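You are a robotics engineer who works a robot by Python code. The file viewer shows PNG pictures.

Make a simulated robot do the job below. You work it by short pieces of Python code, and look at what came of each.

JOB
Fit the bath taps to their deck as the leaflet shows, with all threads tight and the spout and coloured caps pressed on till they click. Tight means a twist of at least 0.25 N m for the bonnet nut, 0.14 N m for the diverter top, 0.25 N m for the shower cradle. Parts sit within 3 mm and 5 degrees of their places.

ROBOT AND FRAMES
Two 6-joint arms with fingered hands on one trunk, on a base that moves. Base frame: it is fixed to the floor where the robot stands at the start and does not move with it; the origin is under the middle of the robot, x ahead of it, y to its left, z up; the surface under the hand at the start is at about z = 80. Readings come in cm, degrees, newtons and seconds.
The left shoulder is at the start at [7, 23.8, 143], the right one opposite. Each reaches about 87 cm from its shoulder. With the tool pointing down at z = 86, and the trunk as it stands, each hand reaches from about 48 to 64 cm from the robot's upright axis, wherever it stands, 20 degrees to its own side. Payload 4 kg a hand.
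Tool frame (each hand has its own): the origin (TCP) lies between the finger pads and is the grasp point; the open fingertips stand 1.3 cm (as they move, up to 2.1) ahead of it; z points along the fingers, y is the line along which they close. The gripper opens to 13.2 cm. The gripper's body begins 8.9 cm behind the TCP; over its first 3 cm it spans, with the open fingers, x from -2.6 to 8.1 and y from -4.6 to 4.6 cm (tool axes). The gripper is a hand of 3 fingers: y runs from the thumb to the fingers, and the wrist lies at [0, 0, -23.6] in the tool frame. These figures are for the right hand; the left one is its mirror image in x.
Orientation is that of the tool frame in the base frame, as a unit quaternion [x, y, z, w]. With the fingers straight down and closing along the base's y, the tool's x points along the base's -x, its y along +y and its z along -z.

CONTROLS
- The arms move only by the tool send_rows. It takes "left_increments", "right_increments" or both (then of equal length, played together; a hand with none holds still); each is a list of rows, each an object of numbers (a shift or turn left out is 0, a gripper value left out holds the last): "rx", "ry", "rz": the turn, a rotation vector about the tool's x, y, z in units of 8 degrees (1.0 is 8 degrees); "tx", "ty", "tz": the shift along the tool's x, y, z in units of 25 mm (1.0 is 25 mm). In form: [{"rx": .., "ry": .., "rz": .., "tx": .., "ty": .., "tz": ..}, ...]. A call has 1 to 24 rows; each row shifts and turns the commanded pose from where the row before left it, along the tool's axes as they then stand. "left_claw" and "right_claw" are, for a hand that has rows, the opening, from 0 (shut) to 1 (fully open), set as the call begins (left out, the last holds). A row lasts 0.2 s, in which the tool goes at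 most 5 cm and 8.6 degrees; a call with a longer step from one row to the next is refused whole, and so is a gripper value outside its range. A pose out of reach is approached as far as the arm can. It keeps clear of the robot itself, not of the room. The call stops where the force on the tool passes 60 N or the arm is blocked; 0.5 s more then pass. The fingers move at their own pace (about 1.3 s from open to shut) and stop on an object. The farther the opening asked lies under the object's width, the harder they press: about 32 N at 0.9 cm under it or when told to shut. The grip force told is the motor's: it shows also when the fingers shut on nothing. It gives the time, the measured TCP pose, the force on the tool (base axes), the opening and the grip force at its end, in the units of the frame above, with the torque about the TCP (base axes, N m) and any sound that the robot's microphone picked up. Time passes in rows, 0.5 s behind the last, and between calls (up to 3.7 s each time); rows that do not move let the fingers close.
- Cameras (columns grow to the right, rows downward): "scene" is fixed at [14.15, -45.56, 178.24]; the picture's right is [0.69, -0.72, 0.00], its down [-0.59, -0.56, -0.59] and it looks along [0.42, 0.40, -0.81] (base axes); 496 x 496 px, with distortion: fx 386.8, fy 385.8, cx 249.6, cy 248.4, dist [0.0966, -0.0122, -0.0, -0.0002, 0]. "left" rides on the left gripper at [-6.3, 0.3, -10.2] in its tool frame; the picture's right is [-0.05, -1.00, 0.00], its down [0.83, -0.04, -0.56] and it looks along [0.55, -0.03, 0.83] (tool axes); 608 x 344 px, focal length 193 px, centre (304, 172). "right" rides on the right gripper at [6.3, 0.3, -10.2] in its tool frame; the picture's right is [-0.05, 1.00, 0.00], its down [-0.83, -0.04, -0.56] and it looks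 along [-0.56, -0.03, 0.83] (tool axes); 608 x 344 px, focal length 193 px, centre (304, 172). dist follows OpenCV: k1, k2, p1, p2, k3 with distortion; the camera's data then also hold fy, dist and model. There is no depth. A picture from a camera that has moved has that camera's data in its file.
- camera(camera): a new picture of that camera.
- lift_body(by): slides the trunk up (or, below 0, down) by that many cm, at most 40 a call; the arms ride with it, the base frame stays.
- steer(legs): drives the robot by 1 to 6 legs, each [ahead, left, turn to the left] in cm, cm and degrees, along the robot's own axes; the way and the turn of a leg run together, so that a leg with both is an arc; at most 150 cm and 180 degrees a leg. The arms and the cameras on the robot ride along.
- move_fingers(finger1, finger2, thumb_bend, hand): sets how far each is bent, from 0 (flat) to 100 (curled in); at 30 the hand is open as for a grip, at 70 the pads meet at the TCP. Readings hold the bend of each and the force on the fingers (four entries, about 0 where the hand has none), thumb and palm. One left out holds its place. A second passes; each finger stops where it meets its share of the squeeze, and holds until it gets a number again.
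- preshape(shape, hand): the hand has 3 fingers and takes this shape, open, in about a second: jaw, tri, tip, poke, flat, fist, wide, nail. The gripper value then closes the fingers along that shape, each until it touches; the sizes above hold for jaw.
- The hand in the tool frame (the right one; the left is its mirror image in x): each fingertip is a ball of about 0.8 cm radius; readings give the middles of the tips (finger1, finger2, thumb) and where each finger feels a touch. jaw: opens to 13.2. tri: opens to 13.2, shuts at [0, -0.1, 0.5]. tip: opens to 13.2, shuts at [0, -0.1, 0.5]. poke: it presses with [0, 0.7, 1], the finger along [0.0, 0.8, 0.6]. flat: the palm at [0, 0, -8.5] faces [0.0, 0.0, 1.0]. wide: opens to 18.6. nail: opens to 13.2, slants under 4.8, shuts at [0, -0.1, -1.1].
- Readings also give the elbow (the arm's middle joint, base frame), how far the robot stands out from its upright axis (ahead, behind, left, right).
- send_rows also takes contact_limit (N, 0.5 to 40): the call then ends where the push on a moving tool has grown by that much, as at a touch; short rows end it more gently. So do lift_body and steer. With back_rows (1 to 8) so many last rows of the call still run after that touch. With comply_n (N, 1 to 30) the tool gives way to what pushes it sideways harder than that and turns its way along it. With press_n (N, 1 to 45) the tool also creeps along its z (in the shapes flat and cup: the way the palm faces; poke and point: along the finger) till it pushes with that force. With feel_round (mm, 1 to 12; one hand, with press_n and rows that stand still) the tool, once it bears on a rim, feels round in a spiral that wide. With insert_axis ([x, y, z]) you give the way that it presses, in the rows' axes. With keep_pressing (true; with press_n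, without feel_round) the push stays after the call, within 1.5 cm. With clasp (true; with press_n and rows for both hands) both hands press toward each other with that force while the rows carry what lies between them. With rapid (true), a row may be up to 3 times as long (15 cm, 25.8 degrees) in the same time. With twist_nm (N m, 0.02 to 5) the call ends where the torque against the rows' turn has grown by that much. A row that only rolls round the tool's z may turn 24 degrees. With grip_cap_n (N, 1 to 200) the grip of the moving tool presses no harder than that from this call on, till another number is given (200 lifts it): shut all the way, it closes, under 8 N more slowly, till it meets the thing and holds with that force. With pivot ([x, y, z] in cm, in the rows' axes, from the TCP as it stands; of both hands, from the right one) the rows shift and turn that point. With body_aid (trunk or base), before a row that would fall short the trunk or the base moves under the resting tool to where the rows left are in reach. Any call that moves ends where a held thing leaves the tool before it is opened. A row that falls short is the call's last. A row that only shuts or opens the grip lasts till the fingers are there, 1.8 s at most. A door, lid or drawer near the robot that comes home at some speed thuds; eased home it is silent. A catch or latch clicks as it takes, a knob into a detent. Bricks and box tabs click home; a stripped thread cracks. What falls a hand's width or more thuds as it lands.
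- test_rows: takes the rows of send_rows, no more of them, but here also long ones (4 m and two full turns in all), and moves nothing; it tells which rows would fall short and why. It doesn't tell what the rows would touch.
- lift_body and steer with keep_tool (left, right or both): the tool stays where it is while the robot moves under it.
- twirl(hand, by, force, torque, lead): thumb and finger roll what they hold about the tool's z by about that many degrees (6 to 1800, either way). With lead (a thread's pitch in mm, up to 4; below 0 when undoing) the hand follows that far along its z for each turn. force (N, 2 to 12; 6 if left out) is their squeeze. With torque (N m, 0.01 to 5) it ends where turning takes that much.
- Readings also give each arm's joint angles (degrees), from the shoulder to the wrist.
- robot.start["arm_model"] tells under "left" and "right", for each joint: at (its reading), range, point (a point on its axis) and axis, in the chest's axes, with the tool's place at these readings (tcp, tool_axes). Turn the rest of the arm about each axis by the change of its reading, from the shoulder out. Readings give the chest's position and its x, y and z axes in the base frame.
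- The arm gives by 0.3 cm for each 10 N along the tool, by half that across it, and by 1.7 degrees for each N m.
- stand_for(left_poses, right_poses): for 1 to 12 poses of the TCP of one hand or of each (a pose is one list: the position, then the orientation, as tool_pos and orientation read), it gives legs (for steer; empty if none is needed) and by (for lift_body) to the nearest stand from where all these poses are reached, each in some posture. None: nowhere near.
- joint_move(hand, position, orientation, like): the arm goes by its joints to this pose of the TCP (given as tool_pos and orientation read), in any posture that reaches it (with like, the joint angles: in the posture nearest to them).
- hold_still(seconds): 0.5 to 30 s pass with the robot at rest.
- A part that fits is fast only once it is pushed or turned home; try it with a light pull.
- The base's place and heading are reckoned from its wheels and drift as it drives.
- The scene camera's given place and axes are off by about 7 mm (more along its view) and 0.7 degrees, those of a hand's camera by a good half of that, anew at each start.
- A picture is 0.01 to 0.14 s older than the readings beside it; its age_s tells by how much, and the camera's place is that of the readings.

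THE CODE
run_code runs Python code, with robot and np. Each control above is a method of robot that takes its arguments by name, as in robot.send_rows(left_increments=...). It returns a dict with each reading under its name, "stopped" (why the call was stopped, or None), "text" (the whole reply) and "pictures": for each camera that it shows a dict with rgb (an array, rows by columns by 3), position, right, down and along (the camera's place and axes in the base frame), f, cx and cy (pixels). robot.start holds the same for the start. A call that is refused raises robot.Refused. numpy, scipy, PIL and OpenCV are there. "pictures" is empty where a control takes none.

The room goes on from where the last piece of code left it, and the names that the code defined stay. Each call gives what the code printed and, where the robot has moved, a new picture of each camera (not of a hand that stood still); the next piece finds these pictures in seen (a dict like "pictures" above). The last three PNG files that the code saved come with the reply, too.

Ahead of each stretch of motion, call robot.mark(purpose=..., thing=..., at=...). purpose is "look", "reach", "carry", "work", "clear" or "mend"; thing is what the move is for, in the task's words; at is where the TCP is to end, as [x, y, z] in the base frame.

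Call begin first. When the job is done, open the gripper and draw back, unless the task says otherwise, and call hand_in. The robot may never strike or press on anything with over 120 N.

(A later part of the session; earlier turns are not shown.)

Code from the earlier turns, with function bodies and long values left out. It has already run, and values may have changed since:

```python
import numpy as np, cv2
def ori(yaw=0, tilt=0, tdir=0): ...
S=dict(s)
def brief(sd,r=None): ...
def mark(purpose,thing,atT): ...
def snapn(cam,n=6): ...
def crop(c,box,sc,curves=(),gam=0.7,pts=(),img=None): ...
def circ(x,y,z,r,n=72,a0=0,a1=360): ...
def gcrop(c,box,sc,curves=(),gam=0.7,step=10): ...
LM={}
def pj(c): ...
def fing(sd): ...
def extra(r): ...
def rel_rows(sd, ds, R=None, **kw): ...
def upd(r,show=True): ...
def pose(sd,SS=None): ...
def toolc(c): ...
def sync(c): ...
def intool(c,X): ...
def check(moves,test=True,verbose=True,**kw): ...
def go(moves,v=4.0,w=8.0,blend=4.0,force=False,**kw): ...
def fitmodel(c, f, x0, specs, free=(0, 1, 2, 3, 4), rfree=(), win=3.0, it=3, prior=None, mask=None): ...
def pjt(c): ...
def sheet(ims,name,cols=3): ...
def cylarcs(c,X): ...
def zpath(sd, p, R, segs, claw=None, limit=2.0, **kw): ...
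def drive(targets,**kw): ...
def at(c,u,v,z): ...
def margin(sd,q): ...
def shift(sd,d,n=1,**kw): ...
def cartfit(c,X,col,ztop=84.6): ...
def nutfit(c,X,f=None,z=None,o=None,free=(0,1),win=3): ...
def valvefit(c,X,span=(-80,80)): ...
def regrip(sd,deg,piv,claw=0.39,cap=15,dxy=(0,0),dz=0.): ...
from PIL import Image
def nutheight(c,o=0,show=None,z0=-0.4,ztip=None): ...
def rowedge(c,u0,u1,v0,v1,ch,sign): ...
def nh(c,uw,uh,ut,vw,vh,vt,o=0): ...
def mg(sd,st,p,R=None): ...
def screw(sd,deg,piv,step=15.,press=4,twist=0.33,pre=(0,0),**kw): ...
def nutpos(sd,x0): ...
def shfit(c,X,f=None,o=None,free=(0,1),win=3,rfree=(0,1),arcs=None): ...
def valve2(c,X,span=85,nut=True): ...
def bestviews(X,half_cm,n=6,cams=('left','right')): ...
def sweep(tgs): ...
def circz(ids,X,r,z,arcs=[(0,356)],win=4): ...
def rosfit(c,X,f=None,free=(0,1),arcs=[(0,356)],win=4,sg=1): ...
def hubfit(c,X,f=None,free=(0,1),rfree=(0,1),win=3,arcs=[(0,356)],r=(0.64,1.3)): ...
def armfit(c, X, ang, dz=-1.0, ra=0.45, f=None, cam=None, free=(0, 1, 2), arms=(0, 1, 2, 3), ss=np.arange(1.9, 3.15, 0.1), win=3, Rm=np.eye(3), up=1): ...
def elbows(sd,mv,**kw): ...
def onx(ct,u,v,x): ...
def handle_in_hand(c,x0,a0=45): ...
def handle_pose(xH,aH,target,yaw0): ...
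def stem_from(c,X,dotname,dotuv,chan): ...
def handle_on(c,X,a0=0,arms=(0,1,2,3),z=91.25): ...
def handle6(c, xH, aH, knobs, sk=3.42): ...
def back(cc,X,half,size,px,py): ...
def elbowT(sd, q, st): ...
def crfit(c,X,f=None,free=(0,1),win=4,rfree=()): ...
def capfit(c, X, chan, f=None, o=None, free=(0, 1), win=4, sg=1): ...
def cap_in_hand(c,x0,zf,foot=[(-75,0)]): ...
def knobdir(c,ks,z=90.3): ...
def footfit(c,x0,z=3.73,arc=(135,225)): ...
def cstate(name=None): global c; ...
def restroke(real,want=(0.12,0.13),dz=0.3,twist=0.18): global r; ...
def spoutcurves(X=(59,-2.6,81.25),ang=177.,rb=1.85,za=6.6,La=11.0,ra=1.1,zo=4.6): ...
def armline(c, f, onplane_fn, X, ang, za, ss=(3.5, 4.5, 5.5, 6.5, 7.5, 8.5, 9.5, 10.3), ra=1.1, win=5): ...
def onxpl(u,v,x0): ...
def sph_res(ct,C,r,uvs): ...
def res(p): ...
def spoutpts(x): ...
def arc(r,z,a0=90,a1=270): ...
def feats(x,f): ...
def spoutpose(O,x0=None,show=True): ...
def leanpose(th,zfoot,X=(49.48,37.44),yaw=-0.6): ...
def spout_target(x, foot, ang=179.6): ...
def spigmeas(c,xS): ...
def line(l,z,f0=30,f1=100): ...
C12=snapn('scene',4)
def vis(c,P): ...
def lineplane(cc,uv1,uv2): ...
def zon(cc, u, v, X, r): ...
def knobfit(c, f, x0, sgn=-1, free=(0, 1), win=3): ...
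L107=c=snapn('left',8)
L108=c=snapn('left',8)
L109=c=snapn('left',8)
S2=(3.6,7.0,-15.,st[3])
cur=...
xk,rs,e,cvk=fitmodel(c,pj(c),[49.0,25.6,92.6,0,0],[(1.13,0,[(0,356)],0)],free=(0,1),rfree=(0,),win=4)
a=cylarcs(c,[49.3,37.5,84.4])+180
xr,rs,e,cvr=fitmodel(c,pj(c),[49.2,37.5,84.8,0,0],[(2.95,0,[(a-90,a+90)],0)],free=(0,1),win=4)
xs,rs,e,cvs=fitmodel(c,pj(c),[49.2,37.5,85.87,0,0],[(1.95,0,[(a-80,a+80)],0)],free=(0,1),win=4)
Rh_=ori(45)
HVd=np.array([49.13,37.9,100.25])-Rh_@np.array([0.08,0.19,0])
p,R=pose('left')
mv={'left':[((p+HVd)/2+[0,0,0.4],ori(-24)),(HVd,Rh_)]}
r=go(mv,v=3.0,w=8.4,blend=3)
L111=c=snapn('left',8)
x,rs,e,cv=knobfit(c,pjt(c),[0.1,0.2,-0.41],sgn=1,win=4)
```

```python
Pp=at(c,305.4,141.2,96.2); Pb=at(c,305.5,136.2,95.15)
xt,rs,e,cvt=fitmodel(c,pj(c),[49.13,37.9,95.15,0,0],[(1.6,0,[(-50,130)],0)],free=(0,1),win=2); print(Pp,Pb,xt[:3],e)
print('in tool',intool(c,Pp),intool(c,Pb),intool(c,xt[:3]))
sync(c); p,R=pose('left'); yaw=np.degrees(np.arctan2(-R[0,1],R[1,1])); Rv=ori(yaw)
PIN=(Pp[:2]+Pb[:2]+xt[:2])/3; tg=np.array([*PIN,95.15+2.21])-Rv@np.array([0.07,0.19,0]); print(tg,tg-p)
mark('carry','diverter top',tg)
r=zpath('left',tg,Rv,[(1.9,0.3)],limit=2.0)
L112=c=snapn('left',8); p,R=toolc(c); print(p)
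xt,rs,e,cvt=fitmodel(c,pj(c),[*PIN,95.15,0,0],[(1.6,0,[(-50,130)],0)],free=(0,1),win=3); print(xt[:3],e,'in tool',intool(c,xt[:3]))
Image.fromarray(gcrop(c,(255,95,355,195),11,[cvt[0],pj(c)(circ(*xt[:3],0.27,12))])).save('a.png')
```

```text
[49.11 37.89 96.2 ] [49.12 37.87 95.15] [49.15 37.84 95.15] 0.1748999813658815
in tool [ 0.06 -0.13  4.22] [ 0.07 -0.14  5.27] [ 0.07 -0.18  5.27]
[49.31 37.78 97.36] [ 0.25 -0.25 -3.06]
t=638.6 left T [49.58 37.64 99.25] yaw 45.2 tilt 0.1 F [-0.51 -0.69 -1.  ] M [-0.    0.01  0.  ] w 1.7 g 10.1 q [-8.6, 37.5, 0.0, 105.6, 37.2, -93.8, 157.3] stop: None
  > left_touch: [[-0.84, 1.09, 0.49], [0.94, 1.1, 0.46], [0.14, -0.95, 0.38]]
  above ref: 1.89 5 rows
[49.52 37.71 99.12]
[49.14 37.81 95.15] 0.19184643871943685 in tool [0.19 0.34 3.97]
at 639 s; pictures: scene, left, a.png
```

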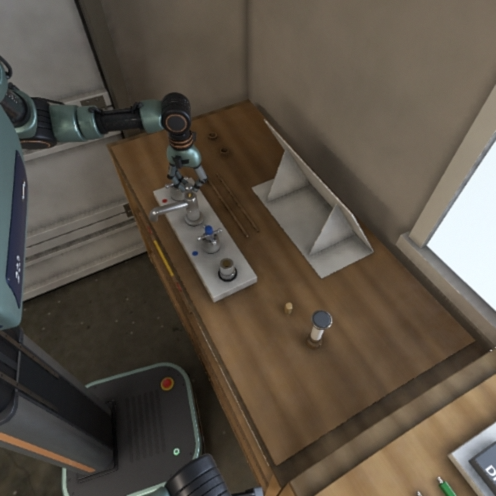

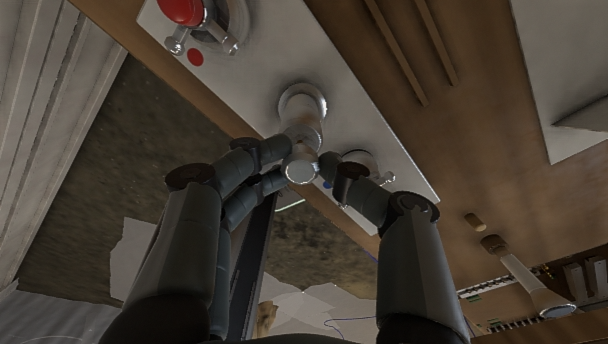

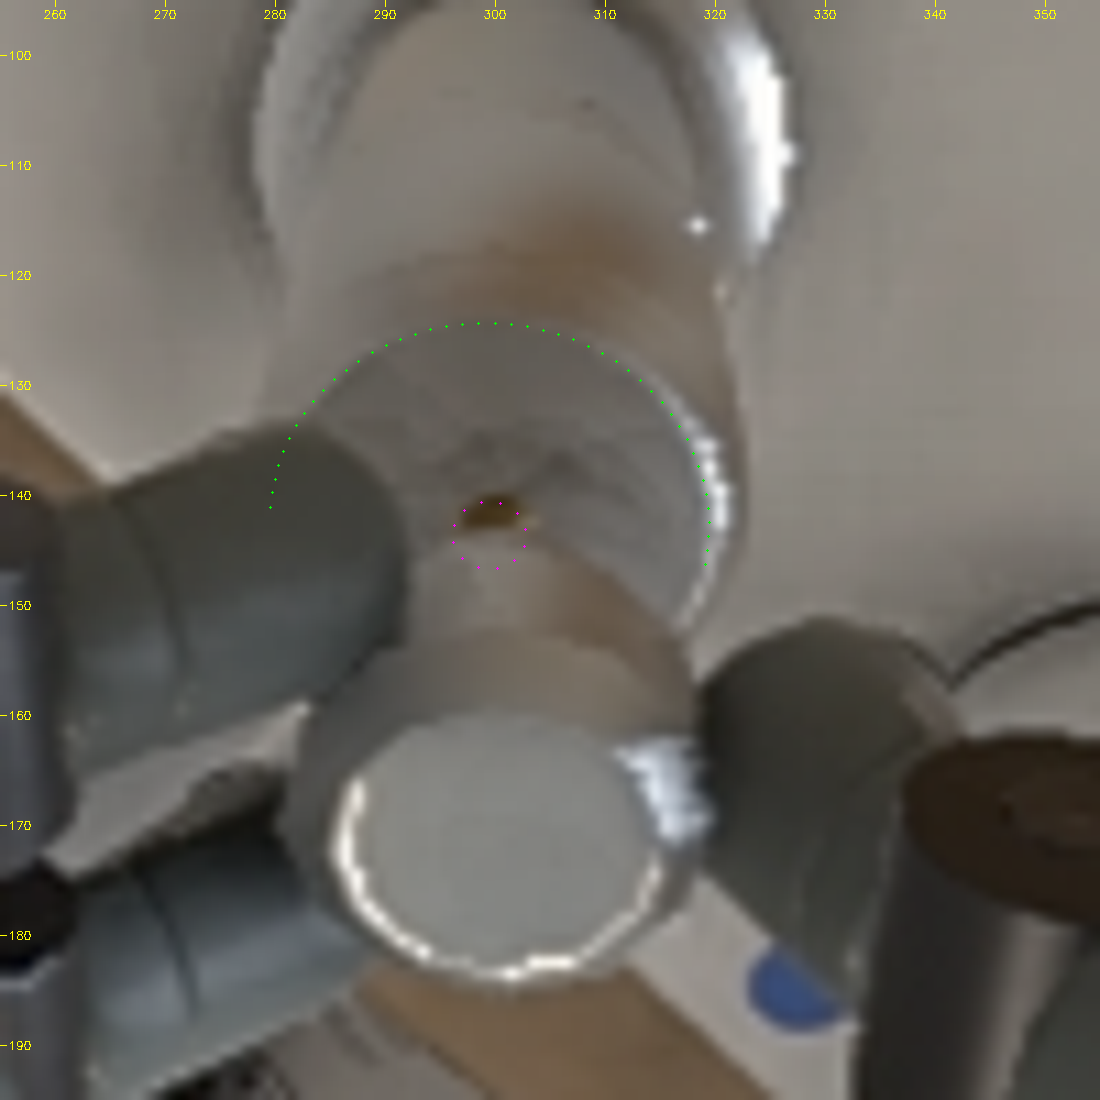

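```python
R=pose('left')[1]; d=R@np.array([0.10,0.13,0]); d[2]=0
r=rel_rows('left',[d+[0,0,-0.12]]+[[0,0,-0.12]]*14,contact_limit=1.8)
def dstate():
    global c
    c=snapn('left',8); p,R=toolc(c); print('tool',p)
    a=cylarcs(c,[*PIN,95.15])+180
    xt,rs,e,cvt=fitmodel(c,pj(c),[*(p+R@[0.07,0.19,0])[:2],95.15,0,0],[(1.6,0,[(a-70,a+40)],0)],free=(0,1),win=3); print('spout top',xt[:3],round(e,2),'in tool',intool(c,xt[:3]))
    x,rs,e,cv=knobfit(c,pjt(c),[0.07,0.19,-0.41],sgn=1,win=3); print('knob',x[:3],round(e,2))
    return gcrop(c,(260,105,345,195),9,[cvt[0],cv[0],cv[1]])
sheet([dstate()],'a.png',1); L113=c
```

```text
t=641.5 left T [49.43 37.67 98.03] yaw 45.2 tilt 0.1 F [ 1.69  1.6  -2.5 ] M [ 0.01 -0.01  0.01] w 1.7 g 10.2 q [-8.9, 36.1, 0.0, 104.1, 35.6, -92.6, 156.1] stop: stopped in row 12 (left hand): the force on the tool changed by as much as was asked; the commanded pose now lies on the row's line, as far along as the tool got
  > left_touch: [[-0.75, 1.07, 0.48], [0.96, 1.11, 0.52], [0.08, -1.05, 0.35]]
tool [49.47 37.71 98.02]
spout top [49.21 37.75 95.15] 0.11 in tool [0.15 0.22 2.87]
knob [-0.01  0.16 -0.41] 0.24
at 642 s; pictures: scene, left, a.png
```

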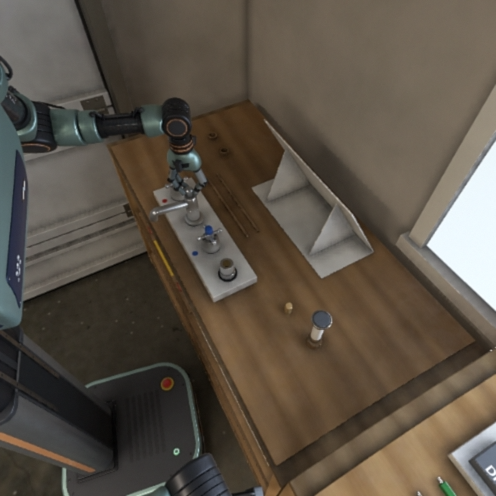

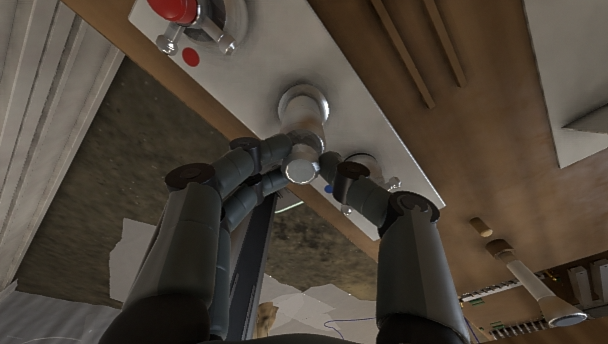

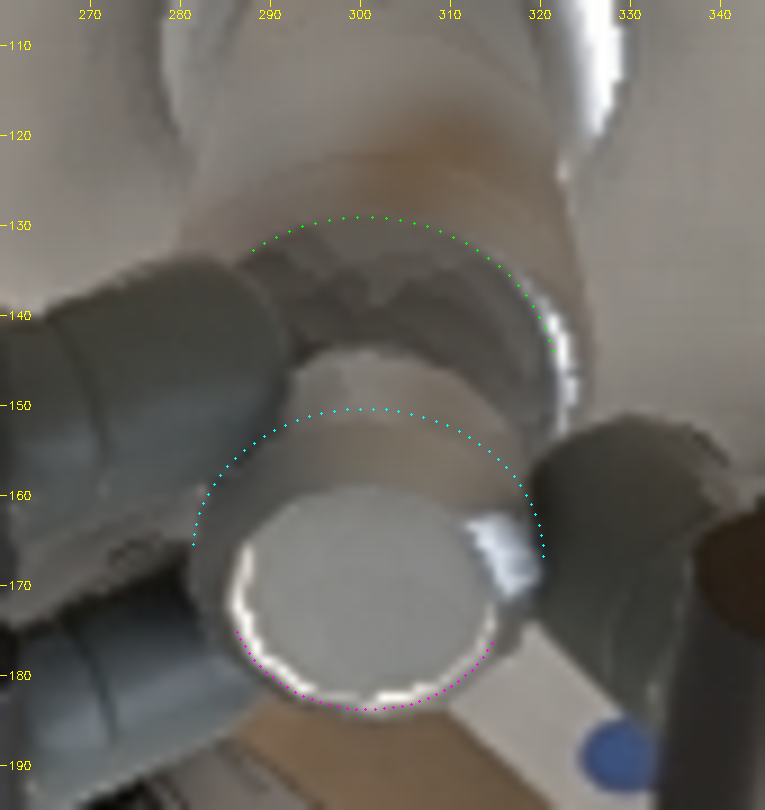

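```python
mark('work','diverter top',pose('left')[0]-[0,0,0.5])
r=screw('left',320,(0.05,0.17),step=15.,press=3,twist=0.11,pre=(-0.04,0)); fing('left')
sheet([dstate()],'a.png',1); L114=c
```

```text
t=646.4 left T [49.35 37.77 97.73] yaw 84.7 tilt 0.1 F [0.25 3.13 2.3 ] M [0.   0.   0.02] w 1.7 g 9.9 q [-8.7, 36.0, 0.0, 103.6, 35.6, -92.5, -164.6] stop: None
  > left_touch: [[-0.76, 1.1, 0.48], [0.9, 1.11, 0.51], [0.06, -1.14, 0.39]]
  turned 321, sank 0.30
  tips [[-1.19, 1.49, 0.52], [1.15, 1.65, 0.49], [-0.02, -1.64, 0.41]] ff [4.9, 6.3, 0.0, 0.0, 10.6, 0.0] bend [66.0, 65.0, 65.0]
tool [49.5  37.9  97.92]
spout top [49.27 37.76 95.15] 0.17 in tool [0.16 0.2  2.77]
knob [ 0.07  0.16 -0.41] 0.53
at 646 s; pictures: scene, left, a.png
```

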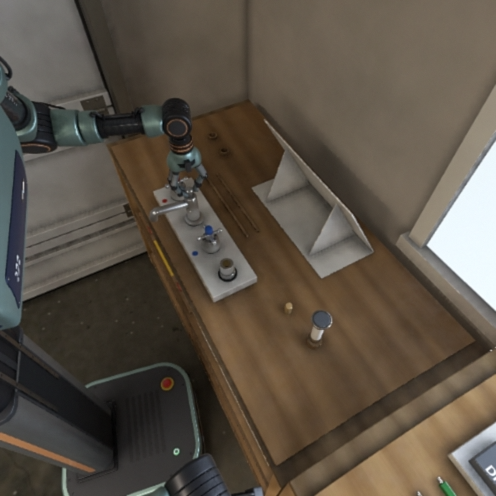

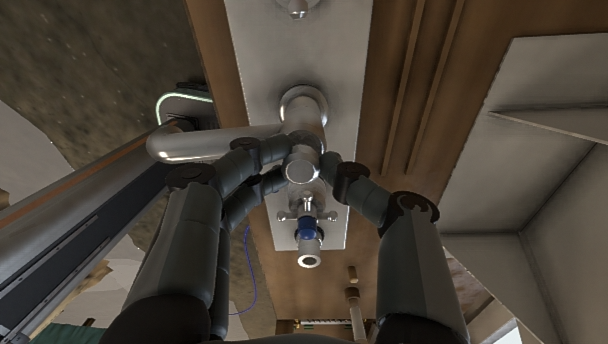

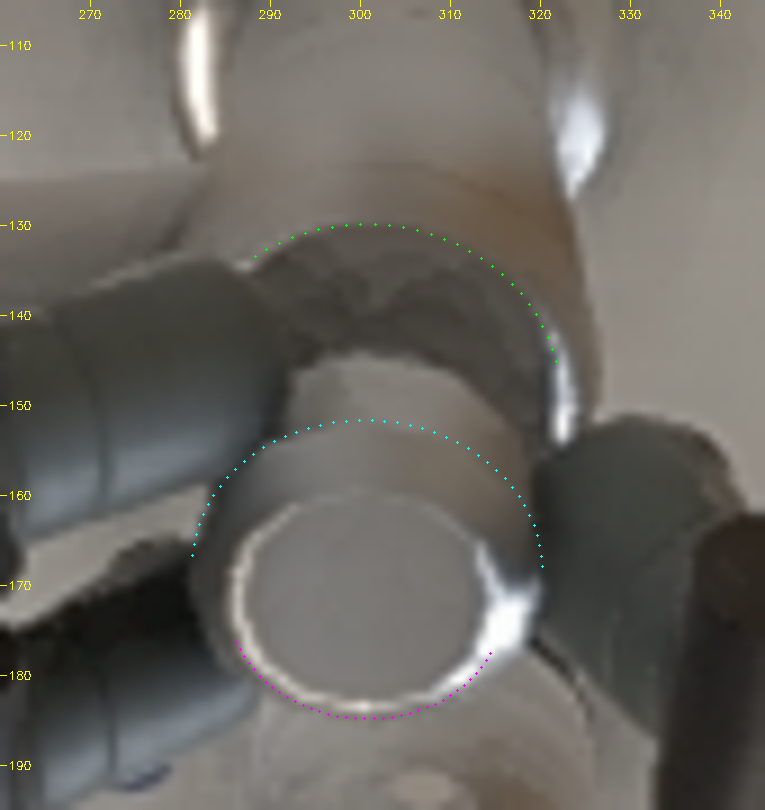

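```python
def windback(deg,piv,claw=0.27,d=(0,0,0)):
    n=int(np.ceil(deg/23.5)); R=pose('left')[1]; t=R.T@np.array(d,float)/2.5
    rows=[dict(tx=0.),dict(tx=float(t[0]),ty=float(t[1]),tz=float(t[2]))]+[dict(rz=float(-deg/n/8))]*n
    r=upd(robot.send_rows(left_increments=rows,left_claw=claw,pivot=[float(piv[0]),float(piv[1]),0.],grip_cap_n=200)); brief('left',r); extra(r); return r
def knobtop(c,x0=(0.07,0.18,-0.41),free=(0,1)):
    return fitmodel(c,pjt(c),[*x0,0,0],[(0.90,0,[(0,356)],0)],free=free,win=3.5)
for cc in (L107,L108,L109,L112,L113,L114): x,rs,e,cv=knobtop(cc); print(cc['id'],x[:3],round(e,2))
r=windback(326,(0.05,0.17),d=(0,0.1,0.15))
im=dstate(); x,rs,e,cv=knobtop(c); print('top face',x[:3],round(e,2)); L115=c
sheet([im,gcrop(c,(260,105,345,195),9,cv)],'a.png',2)
```

```text
201 [ 0.1   0.27 -0.41] 0.33
202 [ 0.07  0.23 -0.41] 0.42
203 [ 0.    0.26 -0.41] 0.38
206 [ 0.05  0.18 -0.41] 0.15
207 [ 0.02  0.17 -0.41] 0.1
208 [-0.02  0.21 -0.41] 0.36
t=650.8 left T [49.37 37.64 97.79] yaw 51.1 tilt 0.2 F [-0.48 -0.79 -0.7 ] M [ 0.   -0.01  0.02] w 3.52 g 0.0 q [-8.9, 36.4, 0.0, 103.7, 36.1, -92.2, 161.9] stop: None
tool [49.46 37.97 97.91]
spout top [49.16 37.85 95.15] 0.12 in tool [0.26 0.16 2.76]
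knob [ 0.12  0.11 -0.41] 0.3
top face [ 0.14  0.12 -0.41] 0.11
at 651 s; pictures: scene, left, a.png
```

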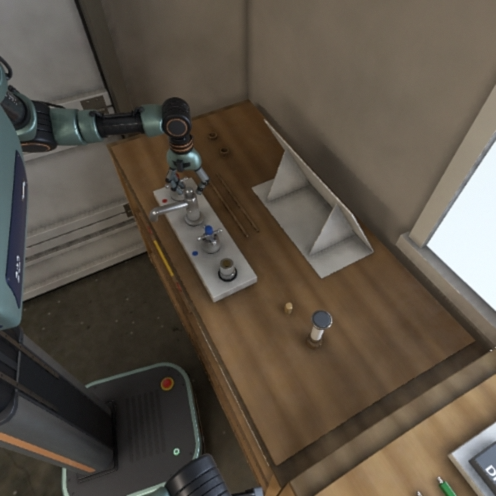

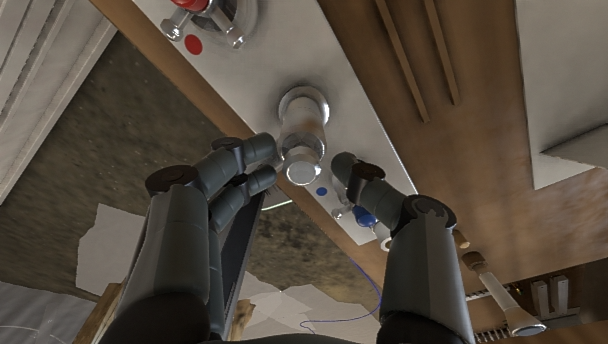

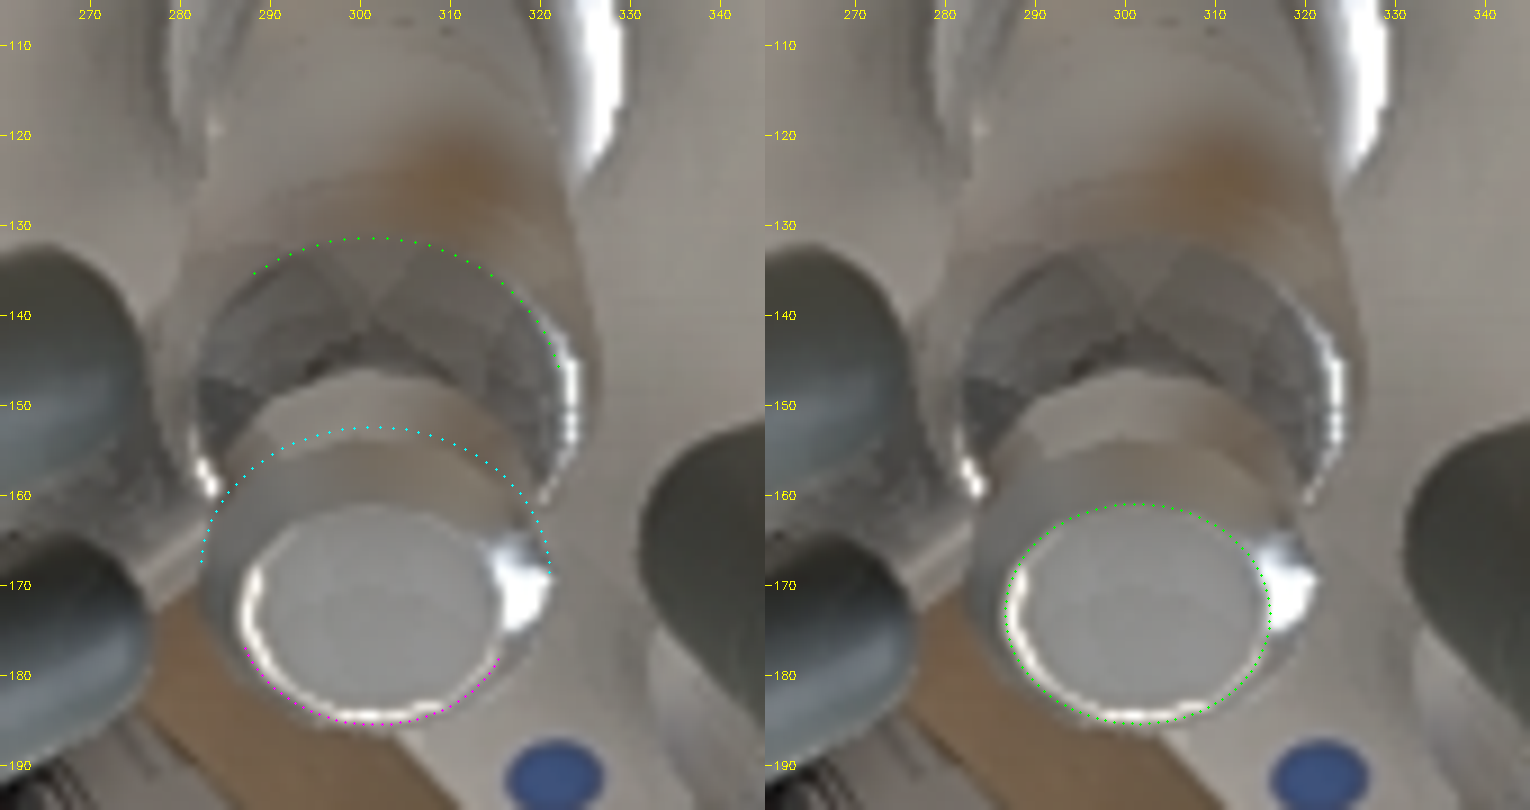

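```python
def reclose(x,want=(0.05,0.18),cap=12,dz=0.,gain=0.8):
    d=gain*(np.array(x[:2])-want)
    r=upd(robot.send_rows(left_increments=[dict(tx=float(d[0]/2.5),ty=float(d[1]/2.5),tz=float(-dz/2.5))]+[dict(tx=0.)]*3,left_claw=0.0,grip_cap_n=cap)); brief('left',r); extra(r); return r
r=reclose(x)
assert S['left_finger_force']>7
r=screw('left',326,(0.03,0.17),step=15.,press=3,twist=0.10); fing('left')
im=dstate(); x,rs,e,cv=knobtop(c); print('top face',x[:3],round(e,2)); L116=c
sheet([im,gcrop(c,(260,105,345,195),9,cv)],'a.png',2)
```

```text
t=652.4 left T [49.57 37.67 97.89] yaw 50.9 tilt 0.1 F [-0.54  0.04  0.1 ] M [ 0.03 -0.01 -0.01] w 1.75 g 9.6 q [-8.7, 35.9, 0.0, 103.7, 35.7, -92.5, 161.6] stop: None
  > left_touch: [[-0.64, 1.21, 0.45], [0.67, 1.24, 0.44], [0.01, -0.91, 0.33]]
t=657.3 left T [49.56 37.67 97.78] yaw 84.5 tilt 0.2 F [0.8  0.78 2.6 ] M [-0.02  0.04  0.05] w 1.71 g 11.9 q [-8.8, 36.1, 0.0, 103.5, 35.8, -92.0, -164.8] stop: None
  > left_touch: [[-0.71, 1.16, 0.53], [0.77, 1.35, 0.48], [0.02, -1.04, 0.36]]
  turned 326, sank 0.11
  tips [[-1.16, 1.58, 0.47], [1.24, 1.56, 0.56], [0.01, -1.54, 0.42]] ff [5.6, 7.4, 0.1, 0.1, 11.2, 0.1] bend [65.0, 65.0, 65.0]
tool [49.48 37.86 97.8 ]
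spout top [49.18 37.76 95.15] 0.16 in tool [0.12 0.29 2.65]
knob [ 0.04  0.23 -0.41] 0.35
top face [-0.05  0.27 -0.41] 0.35
at 657 s; pictures: scene, left, a.png
```

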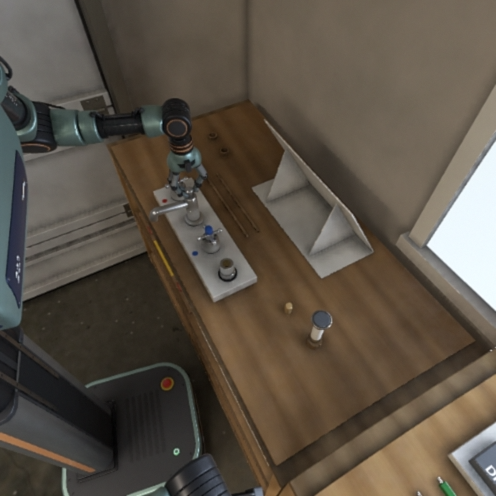

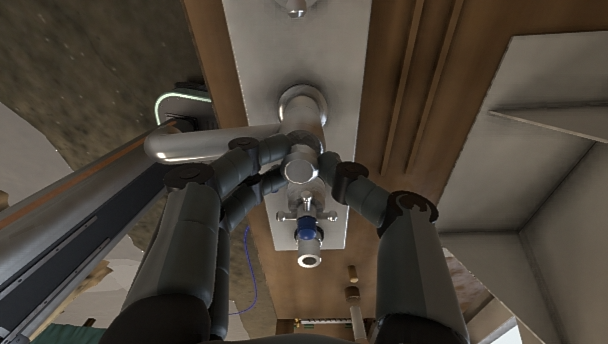

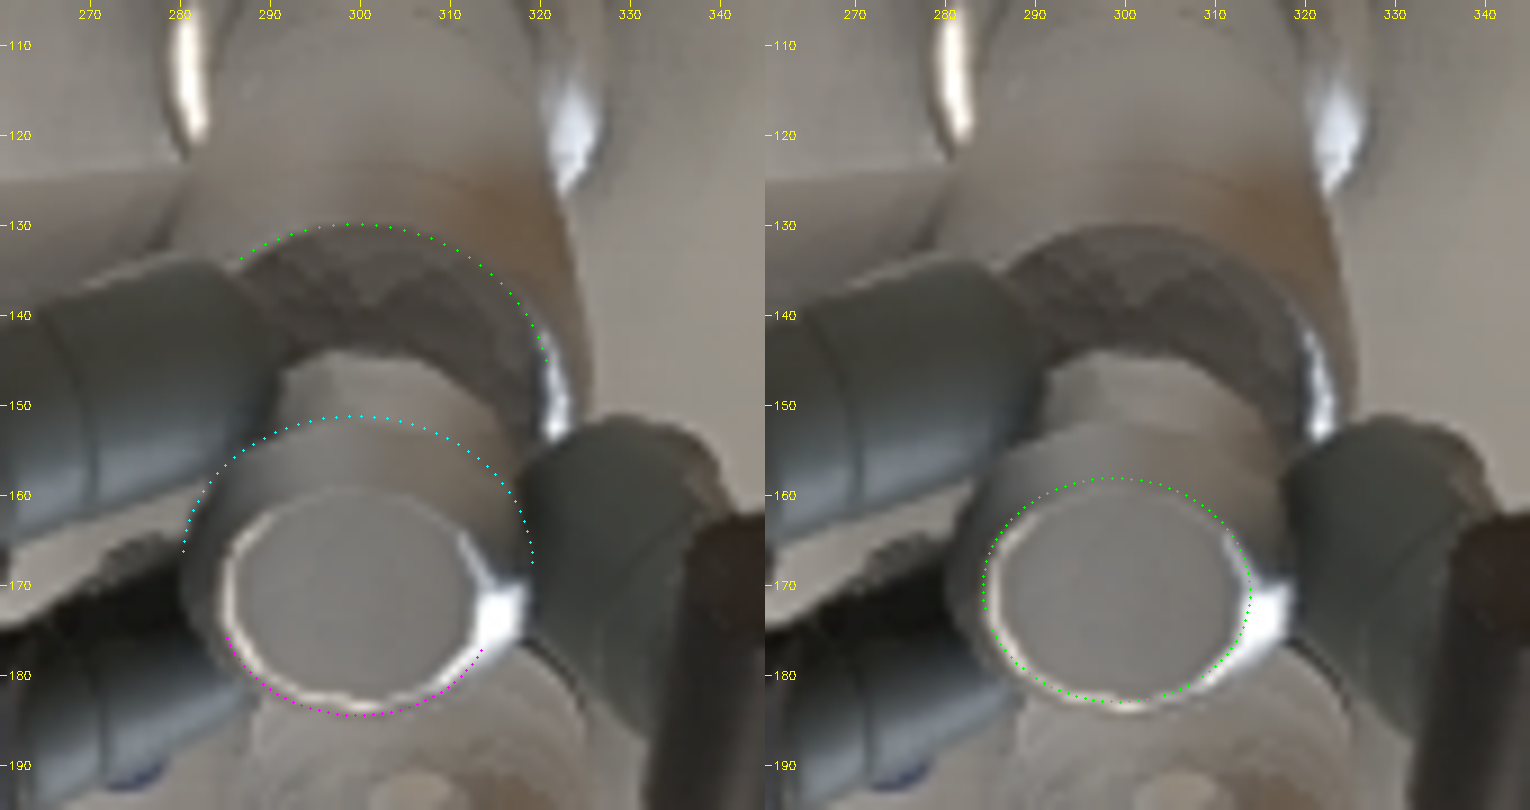

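```python
def dcycle(dz=0.1,cap=12,twist=0.10):
    global r,x
    r=windback(326,(0.04,0.2),d=(0,0,dz))
    if r['stopped']: return
    im=dstate(); x,rs,e,cv=knobtop(c); xk=knobfit(c,pjt(c),[0.07,0.19,-0.41],sgn=1,win=3)[0]; print('top face',x[:3],round(e,2)); x=(x+xk)/2
    assert np.hypot(x[0]-0.05,x[1]-0.18)<0.4
    r=reclose(x,cap=cap)
    assert S['left_finger_force']>7
    r=screw('left',326,(0.03,0.19),step=15.,press=3,twist=twist); fing('left')
    sheet([im,dstate()],'a.png',2)
dcycle()
```

```text
t=661.8 left T [49.43 37.79 97.66] yaw 51.0 tilt 0.3 F [-0.19 -0.38  0.5 ] M [0.   0.   0.01] w 3.49 g 0.1 q [-8.7, 35.6, 0.0, 103.7, 35.0, -92.6, 161.6] stop: None
tool [49.38 37.7  97.65]
spout top [49.12 37.75 95.15] 0.09 in tool [0.12 0.22 2.5 ]
knob [ 0.04  0.19 -0.41] 0.35
top face [ 0.06  0.19 -0.41] 0.12
t=663.8 left T [49.43 37.77 97.63] yaw 50.6 tilt 0.4 F [-0.16 -0.47 -1.2 ] M [ 0.01  0.01 -0.03] w 1.65 g 10.0 q [-8.7, 35.5, 0.0, 103.6, 34.9, -92.6, 161.4] stop: None
  > left_touch: [[-0.81, 1.08, 0.57], [0.84, 1.29, 0.46], [0.14, -1.02, 0.38]]
t=668.7 left T [49.46 37.86 97.47] yaw 84.7 tilt 0.2 F [-0.9   1.81  3.2 ] M [0.04 0.03 0.04] w 1.77 g 12.3 q [-8.5, 35.5, 0.0, 103.0, 35.1, -92.3, -164.9] stop: None
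  > left_touch: [[-0.8, 1.16, 0.49], [0.84, 1.19, 0.53], [-0.09, -1.02, 0.41]]
  turned 326, sank 0.16
  tips [[-1.21, 1.67, 0.43], [1.18, 1.61, 0.55], [0.02, -1.72, 0.39]] ff [6.6, 7.7, 0.1, 0.0, 11.3, 0.0] bend [66.0, 65.0, 65.0]
tool [49.38 37.94 97.67]
spout top [49.1  37.79 95.15] 0.26 in tool [0.17 0.25 2.52]
knob [ 0.11  0.2  -0.41] 0.25
at 669 s; pictures: scene, a.png
```

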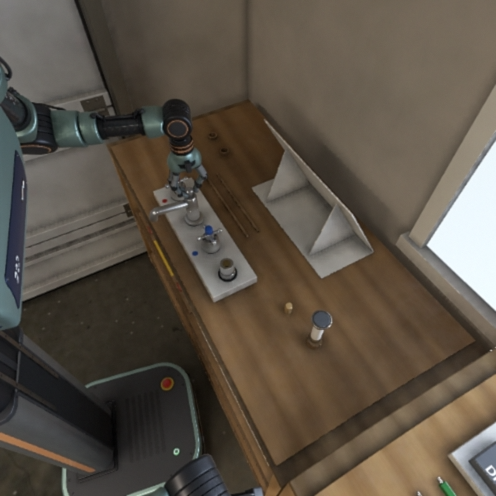

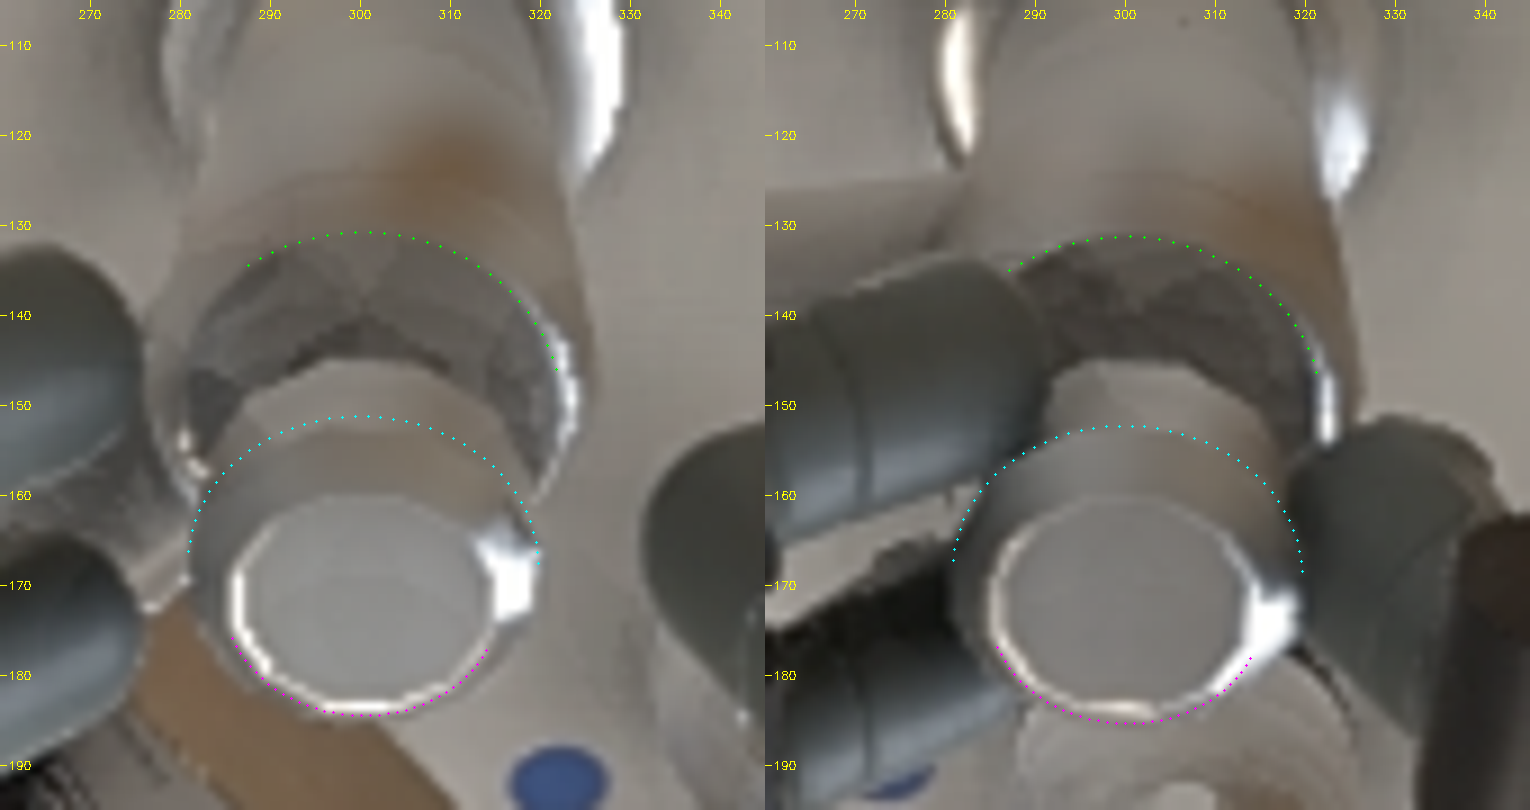

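```python
dcycle(dz=0.2,cap=16,twist=0.09)
```

```text
t=673.3 left T [49.51 37.7  97.64] yaw 50.9 tilt 0.3 F [ 0.48  0.15 -0.1 ] M [ 0.02  0.01 -0.03] w 3.54 g 0.1 q [-8.6, 35.8, 0.0, 103.2, 35.6, -92.2, 161.4] stop: None
tool [49.47 37.76 97.65]
spout top [49.1  37.79 95.15] 0.1 in tool [0.2  0.31 2.5 ]
knob [ 0.1   0.27 -0.41] 0.38
top face [ 0.12  0.27 -0.41] 0.15
t=675.4 left T [49.35 37.78 97.64] yaw 51.0 tilt 0.3 F [-0.68 -1.8   0.  ] M [0.02 0.02 0.  ] w 1.7 g 16.6 q [-8.7, 35.7, 0.0, 103.3, 35.5, -92.2, 161.5] stop: None
  > left_touch: [[-0.81, 1.08, 0.45], [0.79, 1.23, 0.45], [0.05, -0.95, 0.37]]
t=677.6 left T [49.08 37.59 97.48] yaw -54.6 tilt 0.2 F [-1.12 -2.05  1.  ] M [-0.03  0.03 -0.22] w 1.7 g 16.0 q [-9.4, 35.6, 0.0, 103.9, 34.9, -91.9, 56.2] stop: stopped in row 9 (left hand): the torque grew by the amount asked; the commanded pose is now the measured one
  > left_touch: [[-0.8, 1.11, 0.51], [0.79, 1.22, 0.51], [-0.02, -1.03, 0.39]]
  turned 105, sank 0.16
  tips [[-1.22, 1.43, 0.47], [1.2, 1.6, 0.53], [0.08, -1.62, 0.41]] ff [13.1, 8.0, 0.0, 0.0, 16.3, 0.0] bend [66.0, 65.0, 65.0]
tool [49.07 37.66 97.45]
spout top [49.21 37.88 95.15] 0.17 in tool [0.09 0.23 2.3 ]
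knob [ 0.16  0.2  -0.41] 0.35
at 678 s; pictures: scene, left, a.png
```

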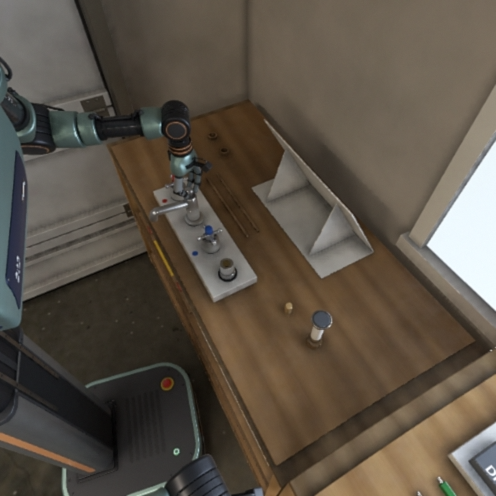

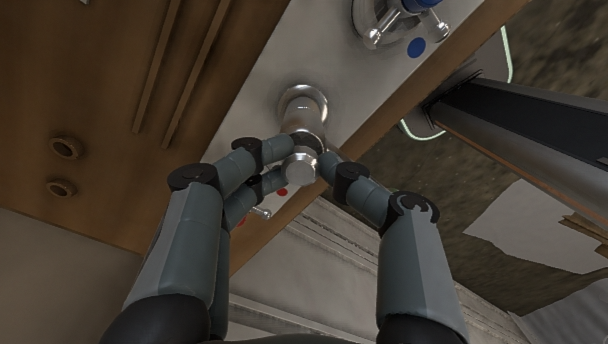

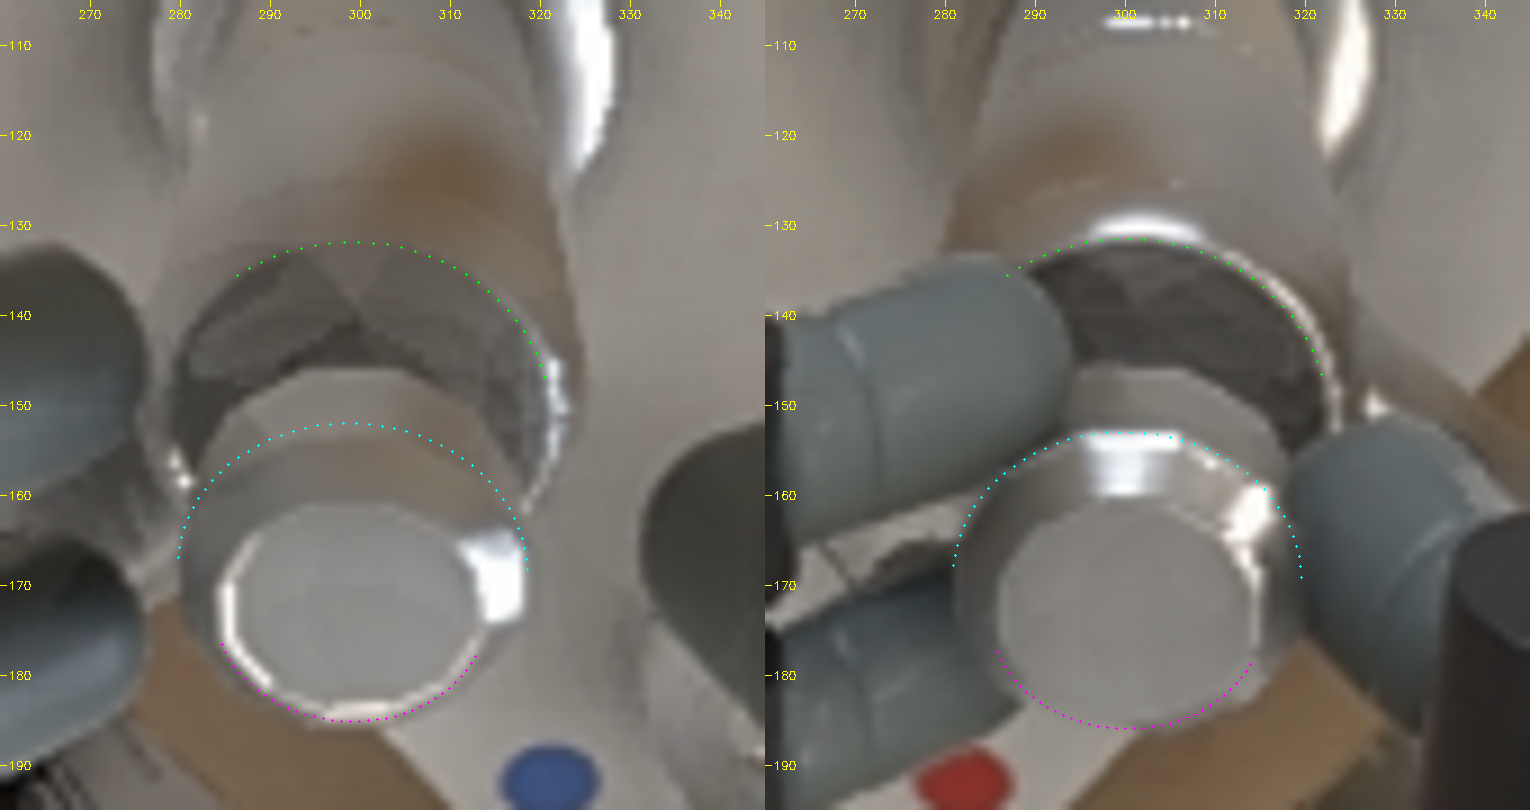

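```python
L117=c
r=upd(robot.send_rows(left_increments=[dict(rz=1.0/8)]*22,left_claw=0.0,grip_cap_n=26,pivot=[0.08,0.19,0.],twist_nm=0.36)); brief('left',r); extra(r); fing('left')
sheet([gcrop(L117,(260,105,345,195),9),dstate()],'a.png',2); L118=c
```

```text
t=683.0 left T [49.02 37.75 97.31] yaw -75.7 tilt 0.3 F [-0.26 -1.45 -0.2 ] M [ 0.   -0.01  0.05] w 1.68 g 26.0 q [-9.5, 35.8, 0.0, 103.7, 35.3, -91.8, 35.1] stop: None
  > left_touch: [[-0.88, 1.09, 0.49], [0.83, 1.18, 0.38], [0.04, -0.94, 0.35]]
  > heard: pop
  tips [[-1.16, 1.51, 0.38], [1.18, 1.55, 0.44], [0.01, -1.66, 0.31]] ff [14.6, 16.0, 0.0, 0.1, 23.8, 0.0] bend [66.0, 66.0, 65.0]
tool [49.01 37.98 97.45]
spout top [49.25 38.15 95.15] 0.07 in tool [0.1  0.28 2.3 ]
knob [ 0.14  0.21 -0.41] 0.5
at 683 s; pictures: scene, left, a.png
```

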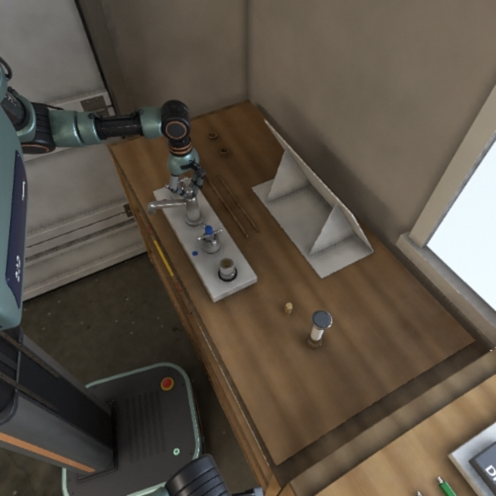

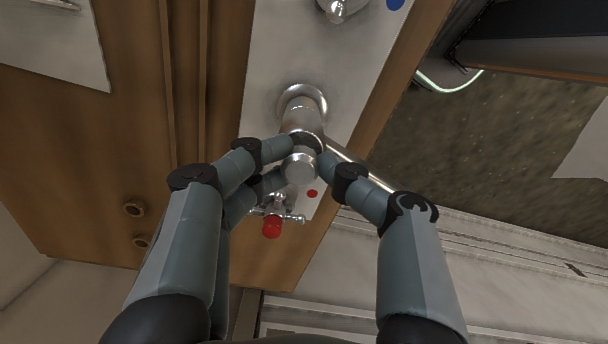

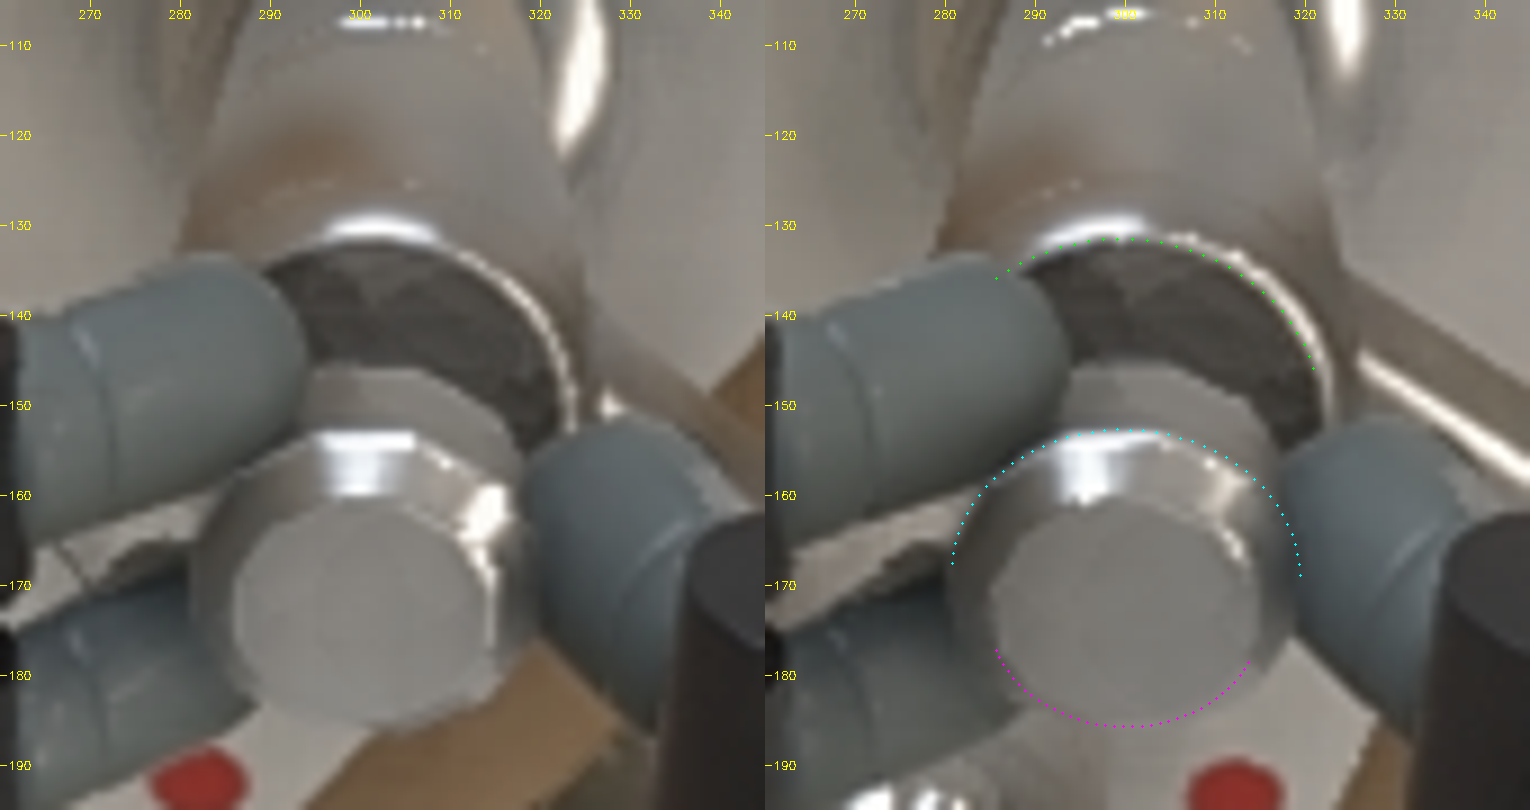

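```python
print(r['text'])
C14=snapn('scene',8)
sheet([gcrop(C12,(135,165,235,245),9),gcrop(C14,(135,165,235,245),9)],'a.png',2)
sheet([crop(L117,(200,40,500,300),3),crop(L118,(200,40,500,300),3)],'b.png',2)
```

```text
time: 683.0
left_tool_pos: [57.75, 21.38, 97.31]
left_orientation: [0.729, 0.684, -0.002, -0.001]
left_contact_force: [-0.7, -1.3, -0.2]
left_moment: [0.0, -0.01, 0.05]
left_gripper_width: 1.68
left_finger_force: 26.0
left_shape: tip
left_bend: [66.0, 66.0, 65.0]
left_finger forces: [14.6, 16.0, 0.0, 0.1, 23.8, 0.0]
left_fingertips: [[-1.16, 1.51, 0.38], [1.18, 1.55, 0.44], [0.01, -1.66, 0.31]]
left_touch: [[-0.88, 1.09, 0.49], [0.83, 1.18, 0.38], [0.04, -0.94, 0.35]]
left_joint angles: [-9.5, 35.8, 0.0, 103.7, 35.3, -91.8, 35.1]
left_elbow: [32.03, 39.74, 122.49]
right_tool_pos: [11.22, -38.28, 96.48]
right_orientation: [0.951, -0.309, -0.001, 0.0]
right_contact_force: [-1.1, 0.2, -0.2]
right_moment: [-0.01, 0.04, 0.0]
right_gripper_width: 5.5
right_finger_force: 0.0
right_shape: tip
right_bend: [53.0, 53.0, 54.0]
right_finger forces: [0.0, 0.0, 0.0, 0.0, 0.0, 0.0]
right_fingertips: [[1.15, 3.5, 0.47], [-1.21, 3.56, 0.49], [0.0, -3.61, 0.49]]
right_joint angles: [-28.5, 36.9, 0.0, 119.5, 31.9, -86.1, 112.4]
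right_elbow: [-18.79, -29.51, 124.56]
left joints allow a turn about the tool's z of: [200.0, -130.0]
trunk travel left (down, up): [-93.3, 0.7]
robot x, y, heading: [5.61, 6.29, -30.9]
stands out: [43.2, 25.6, 49.6, 50.5]
chest position: [5.59, 6.04, 148.72]
chest axes: [[0.8592, -0.5117, -0.0009], [0.5117, 0.8592, 0.0], [0.0008, -0.0005, 1.0]]
heard: pop
stops so far: 1
at 683 s; pictures: a.png, b.png
```

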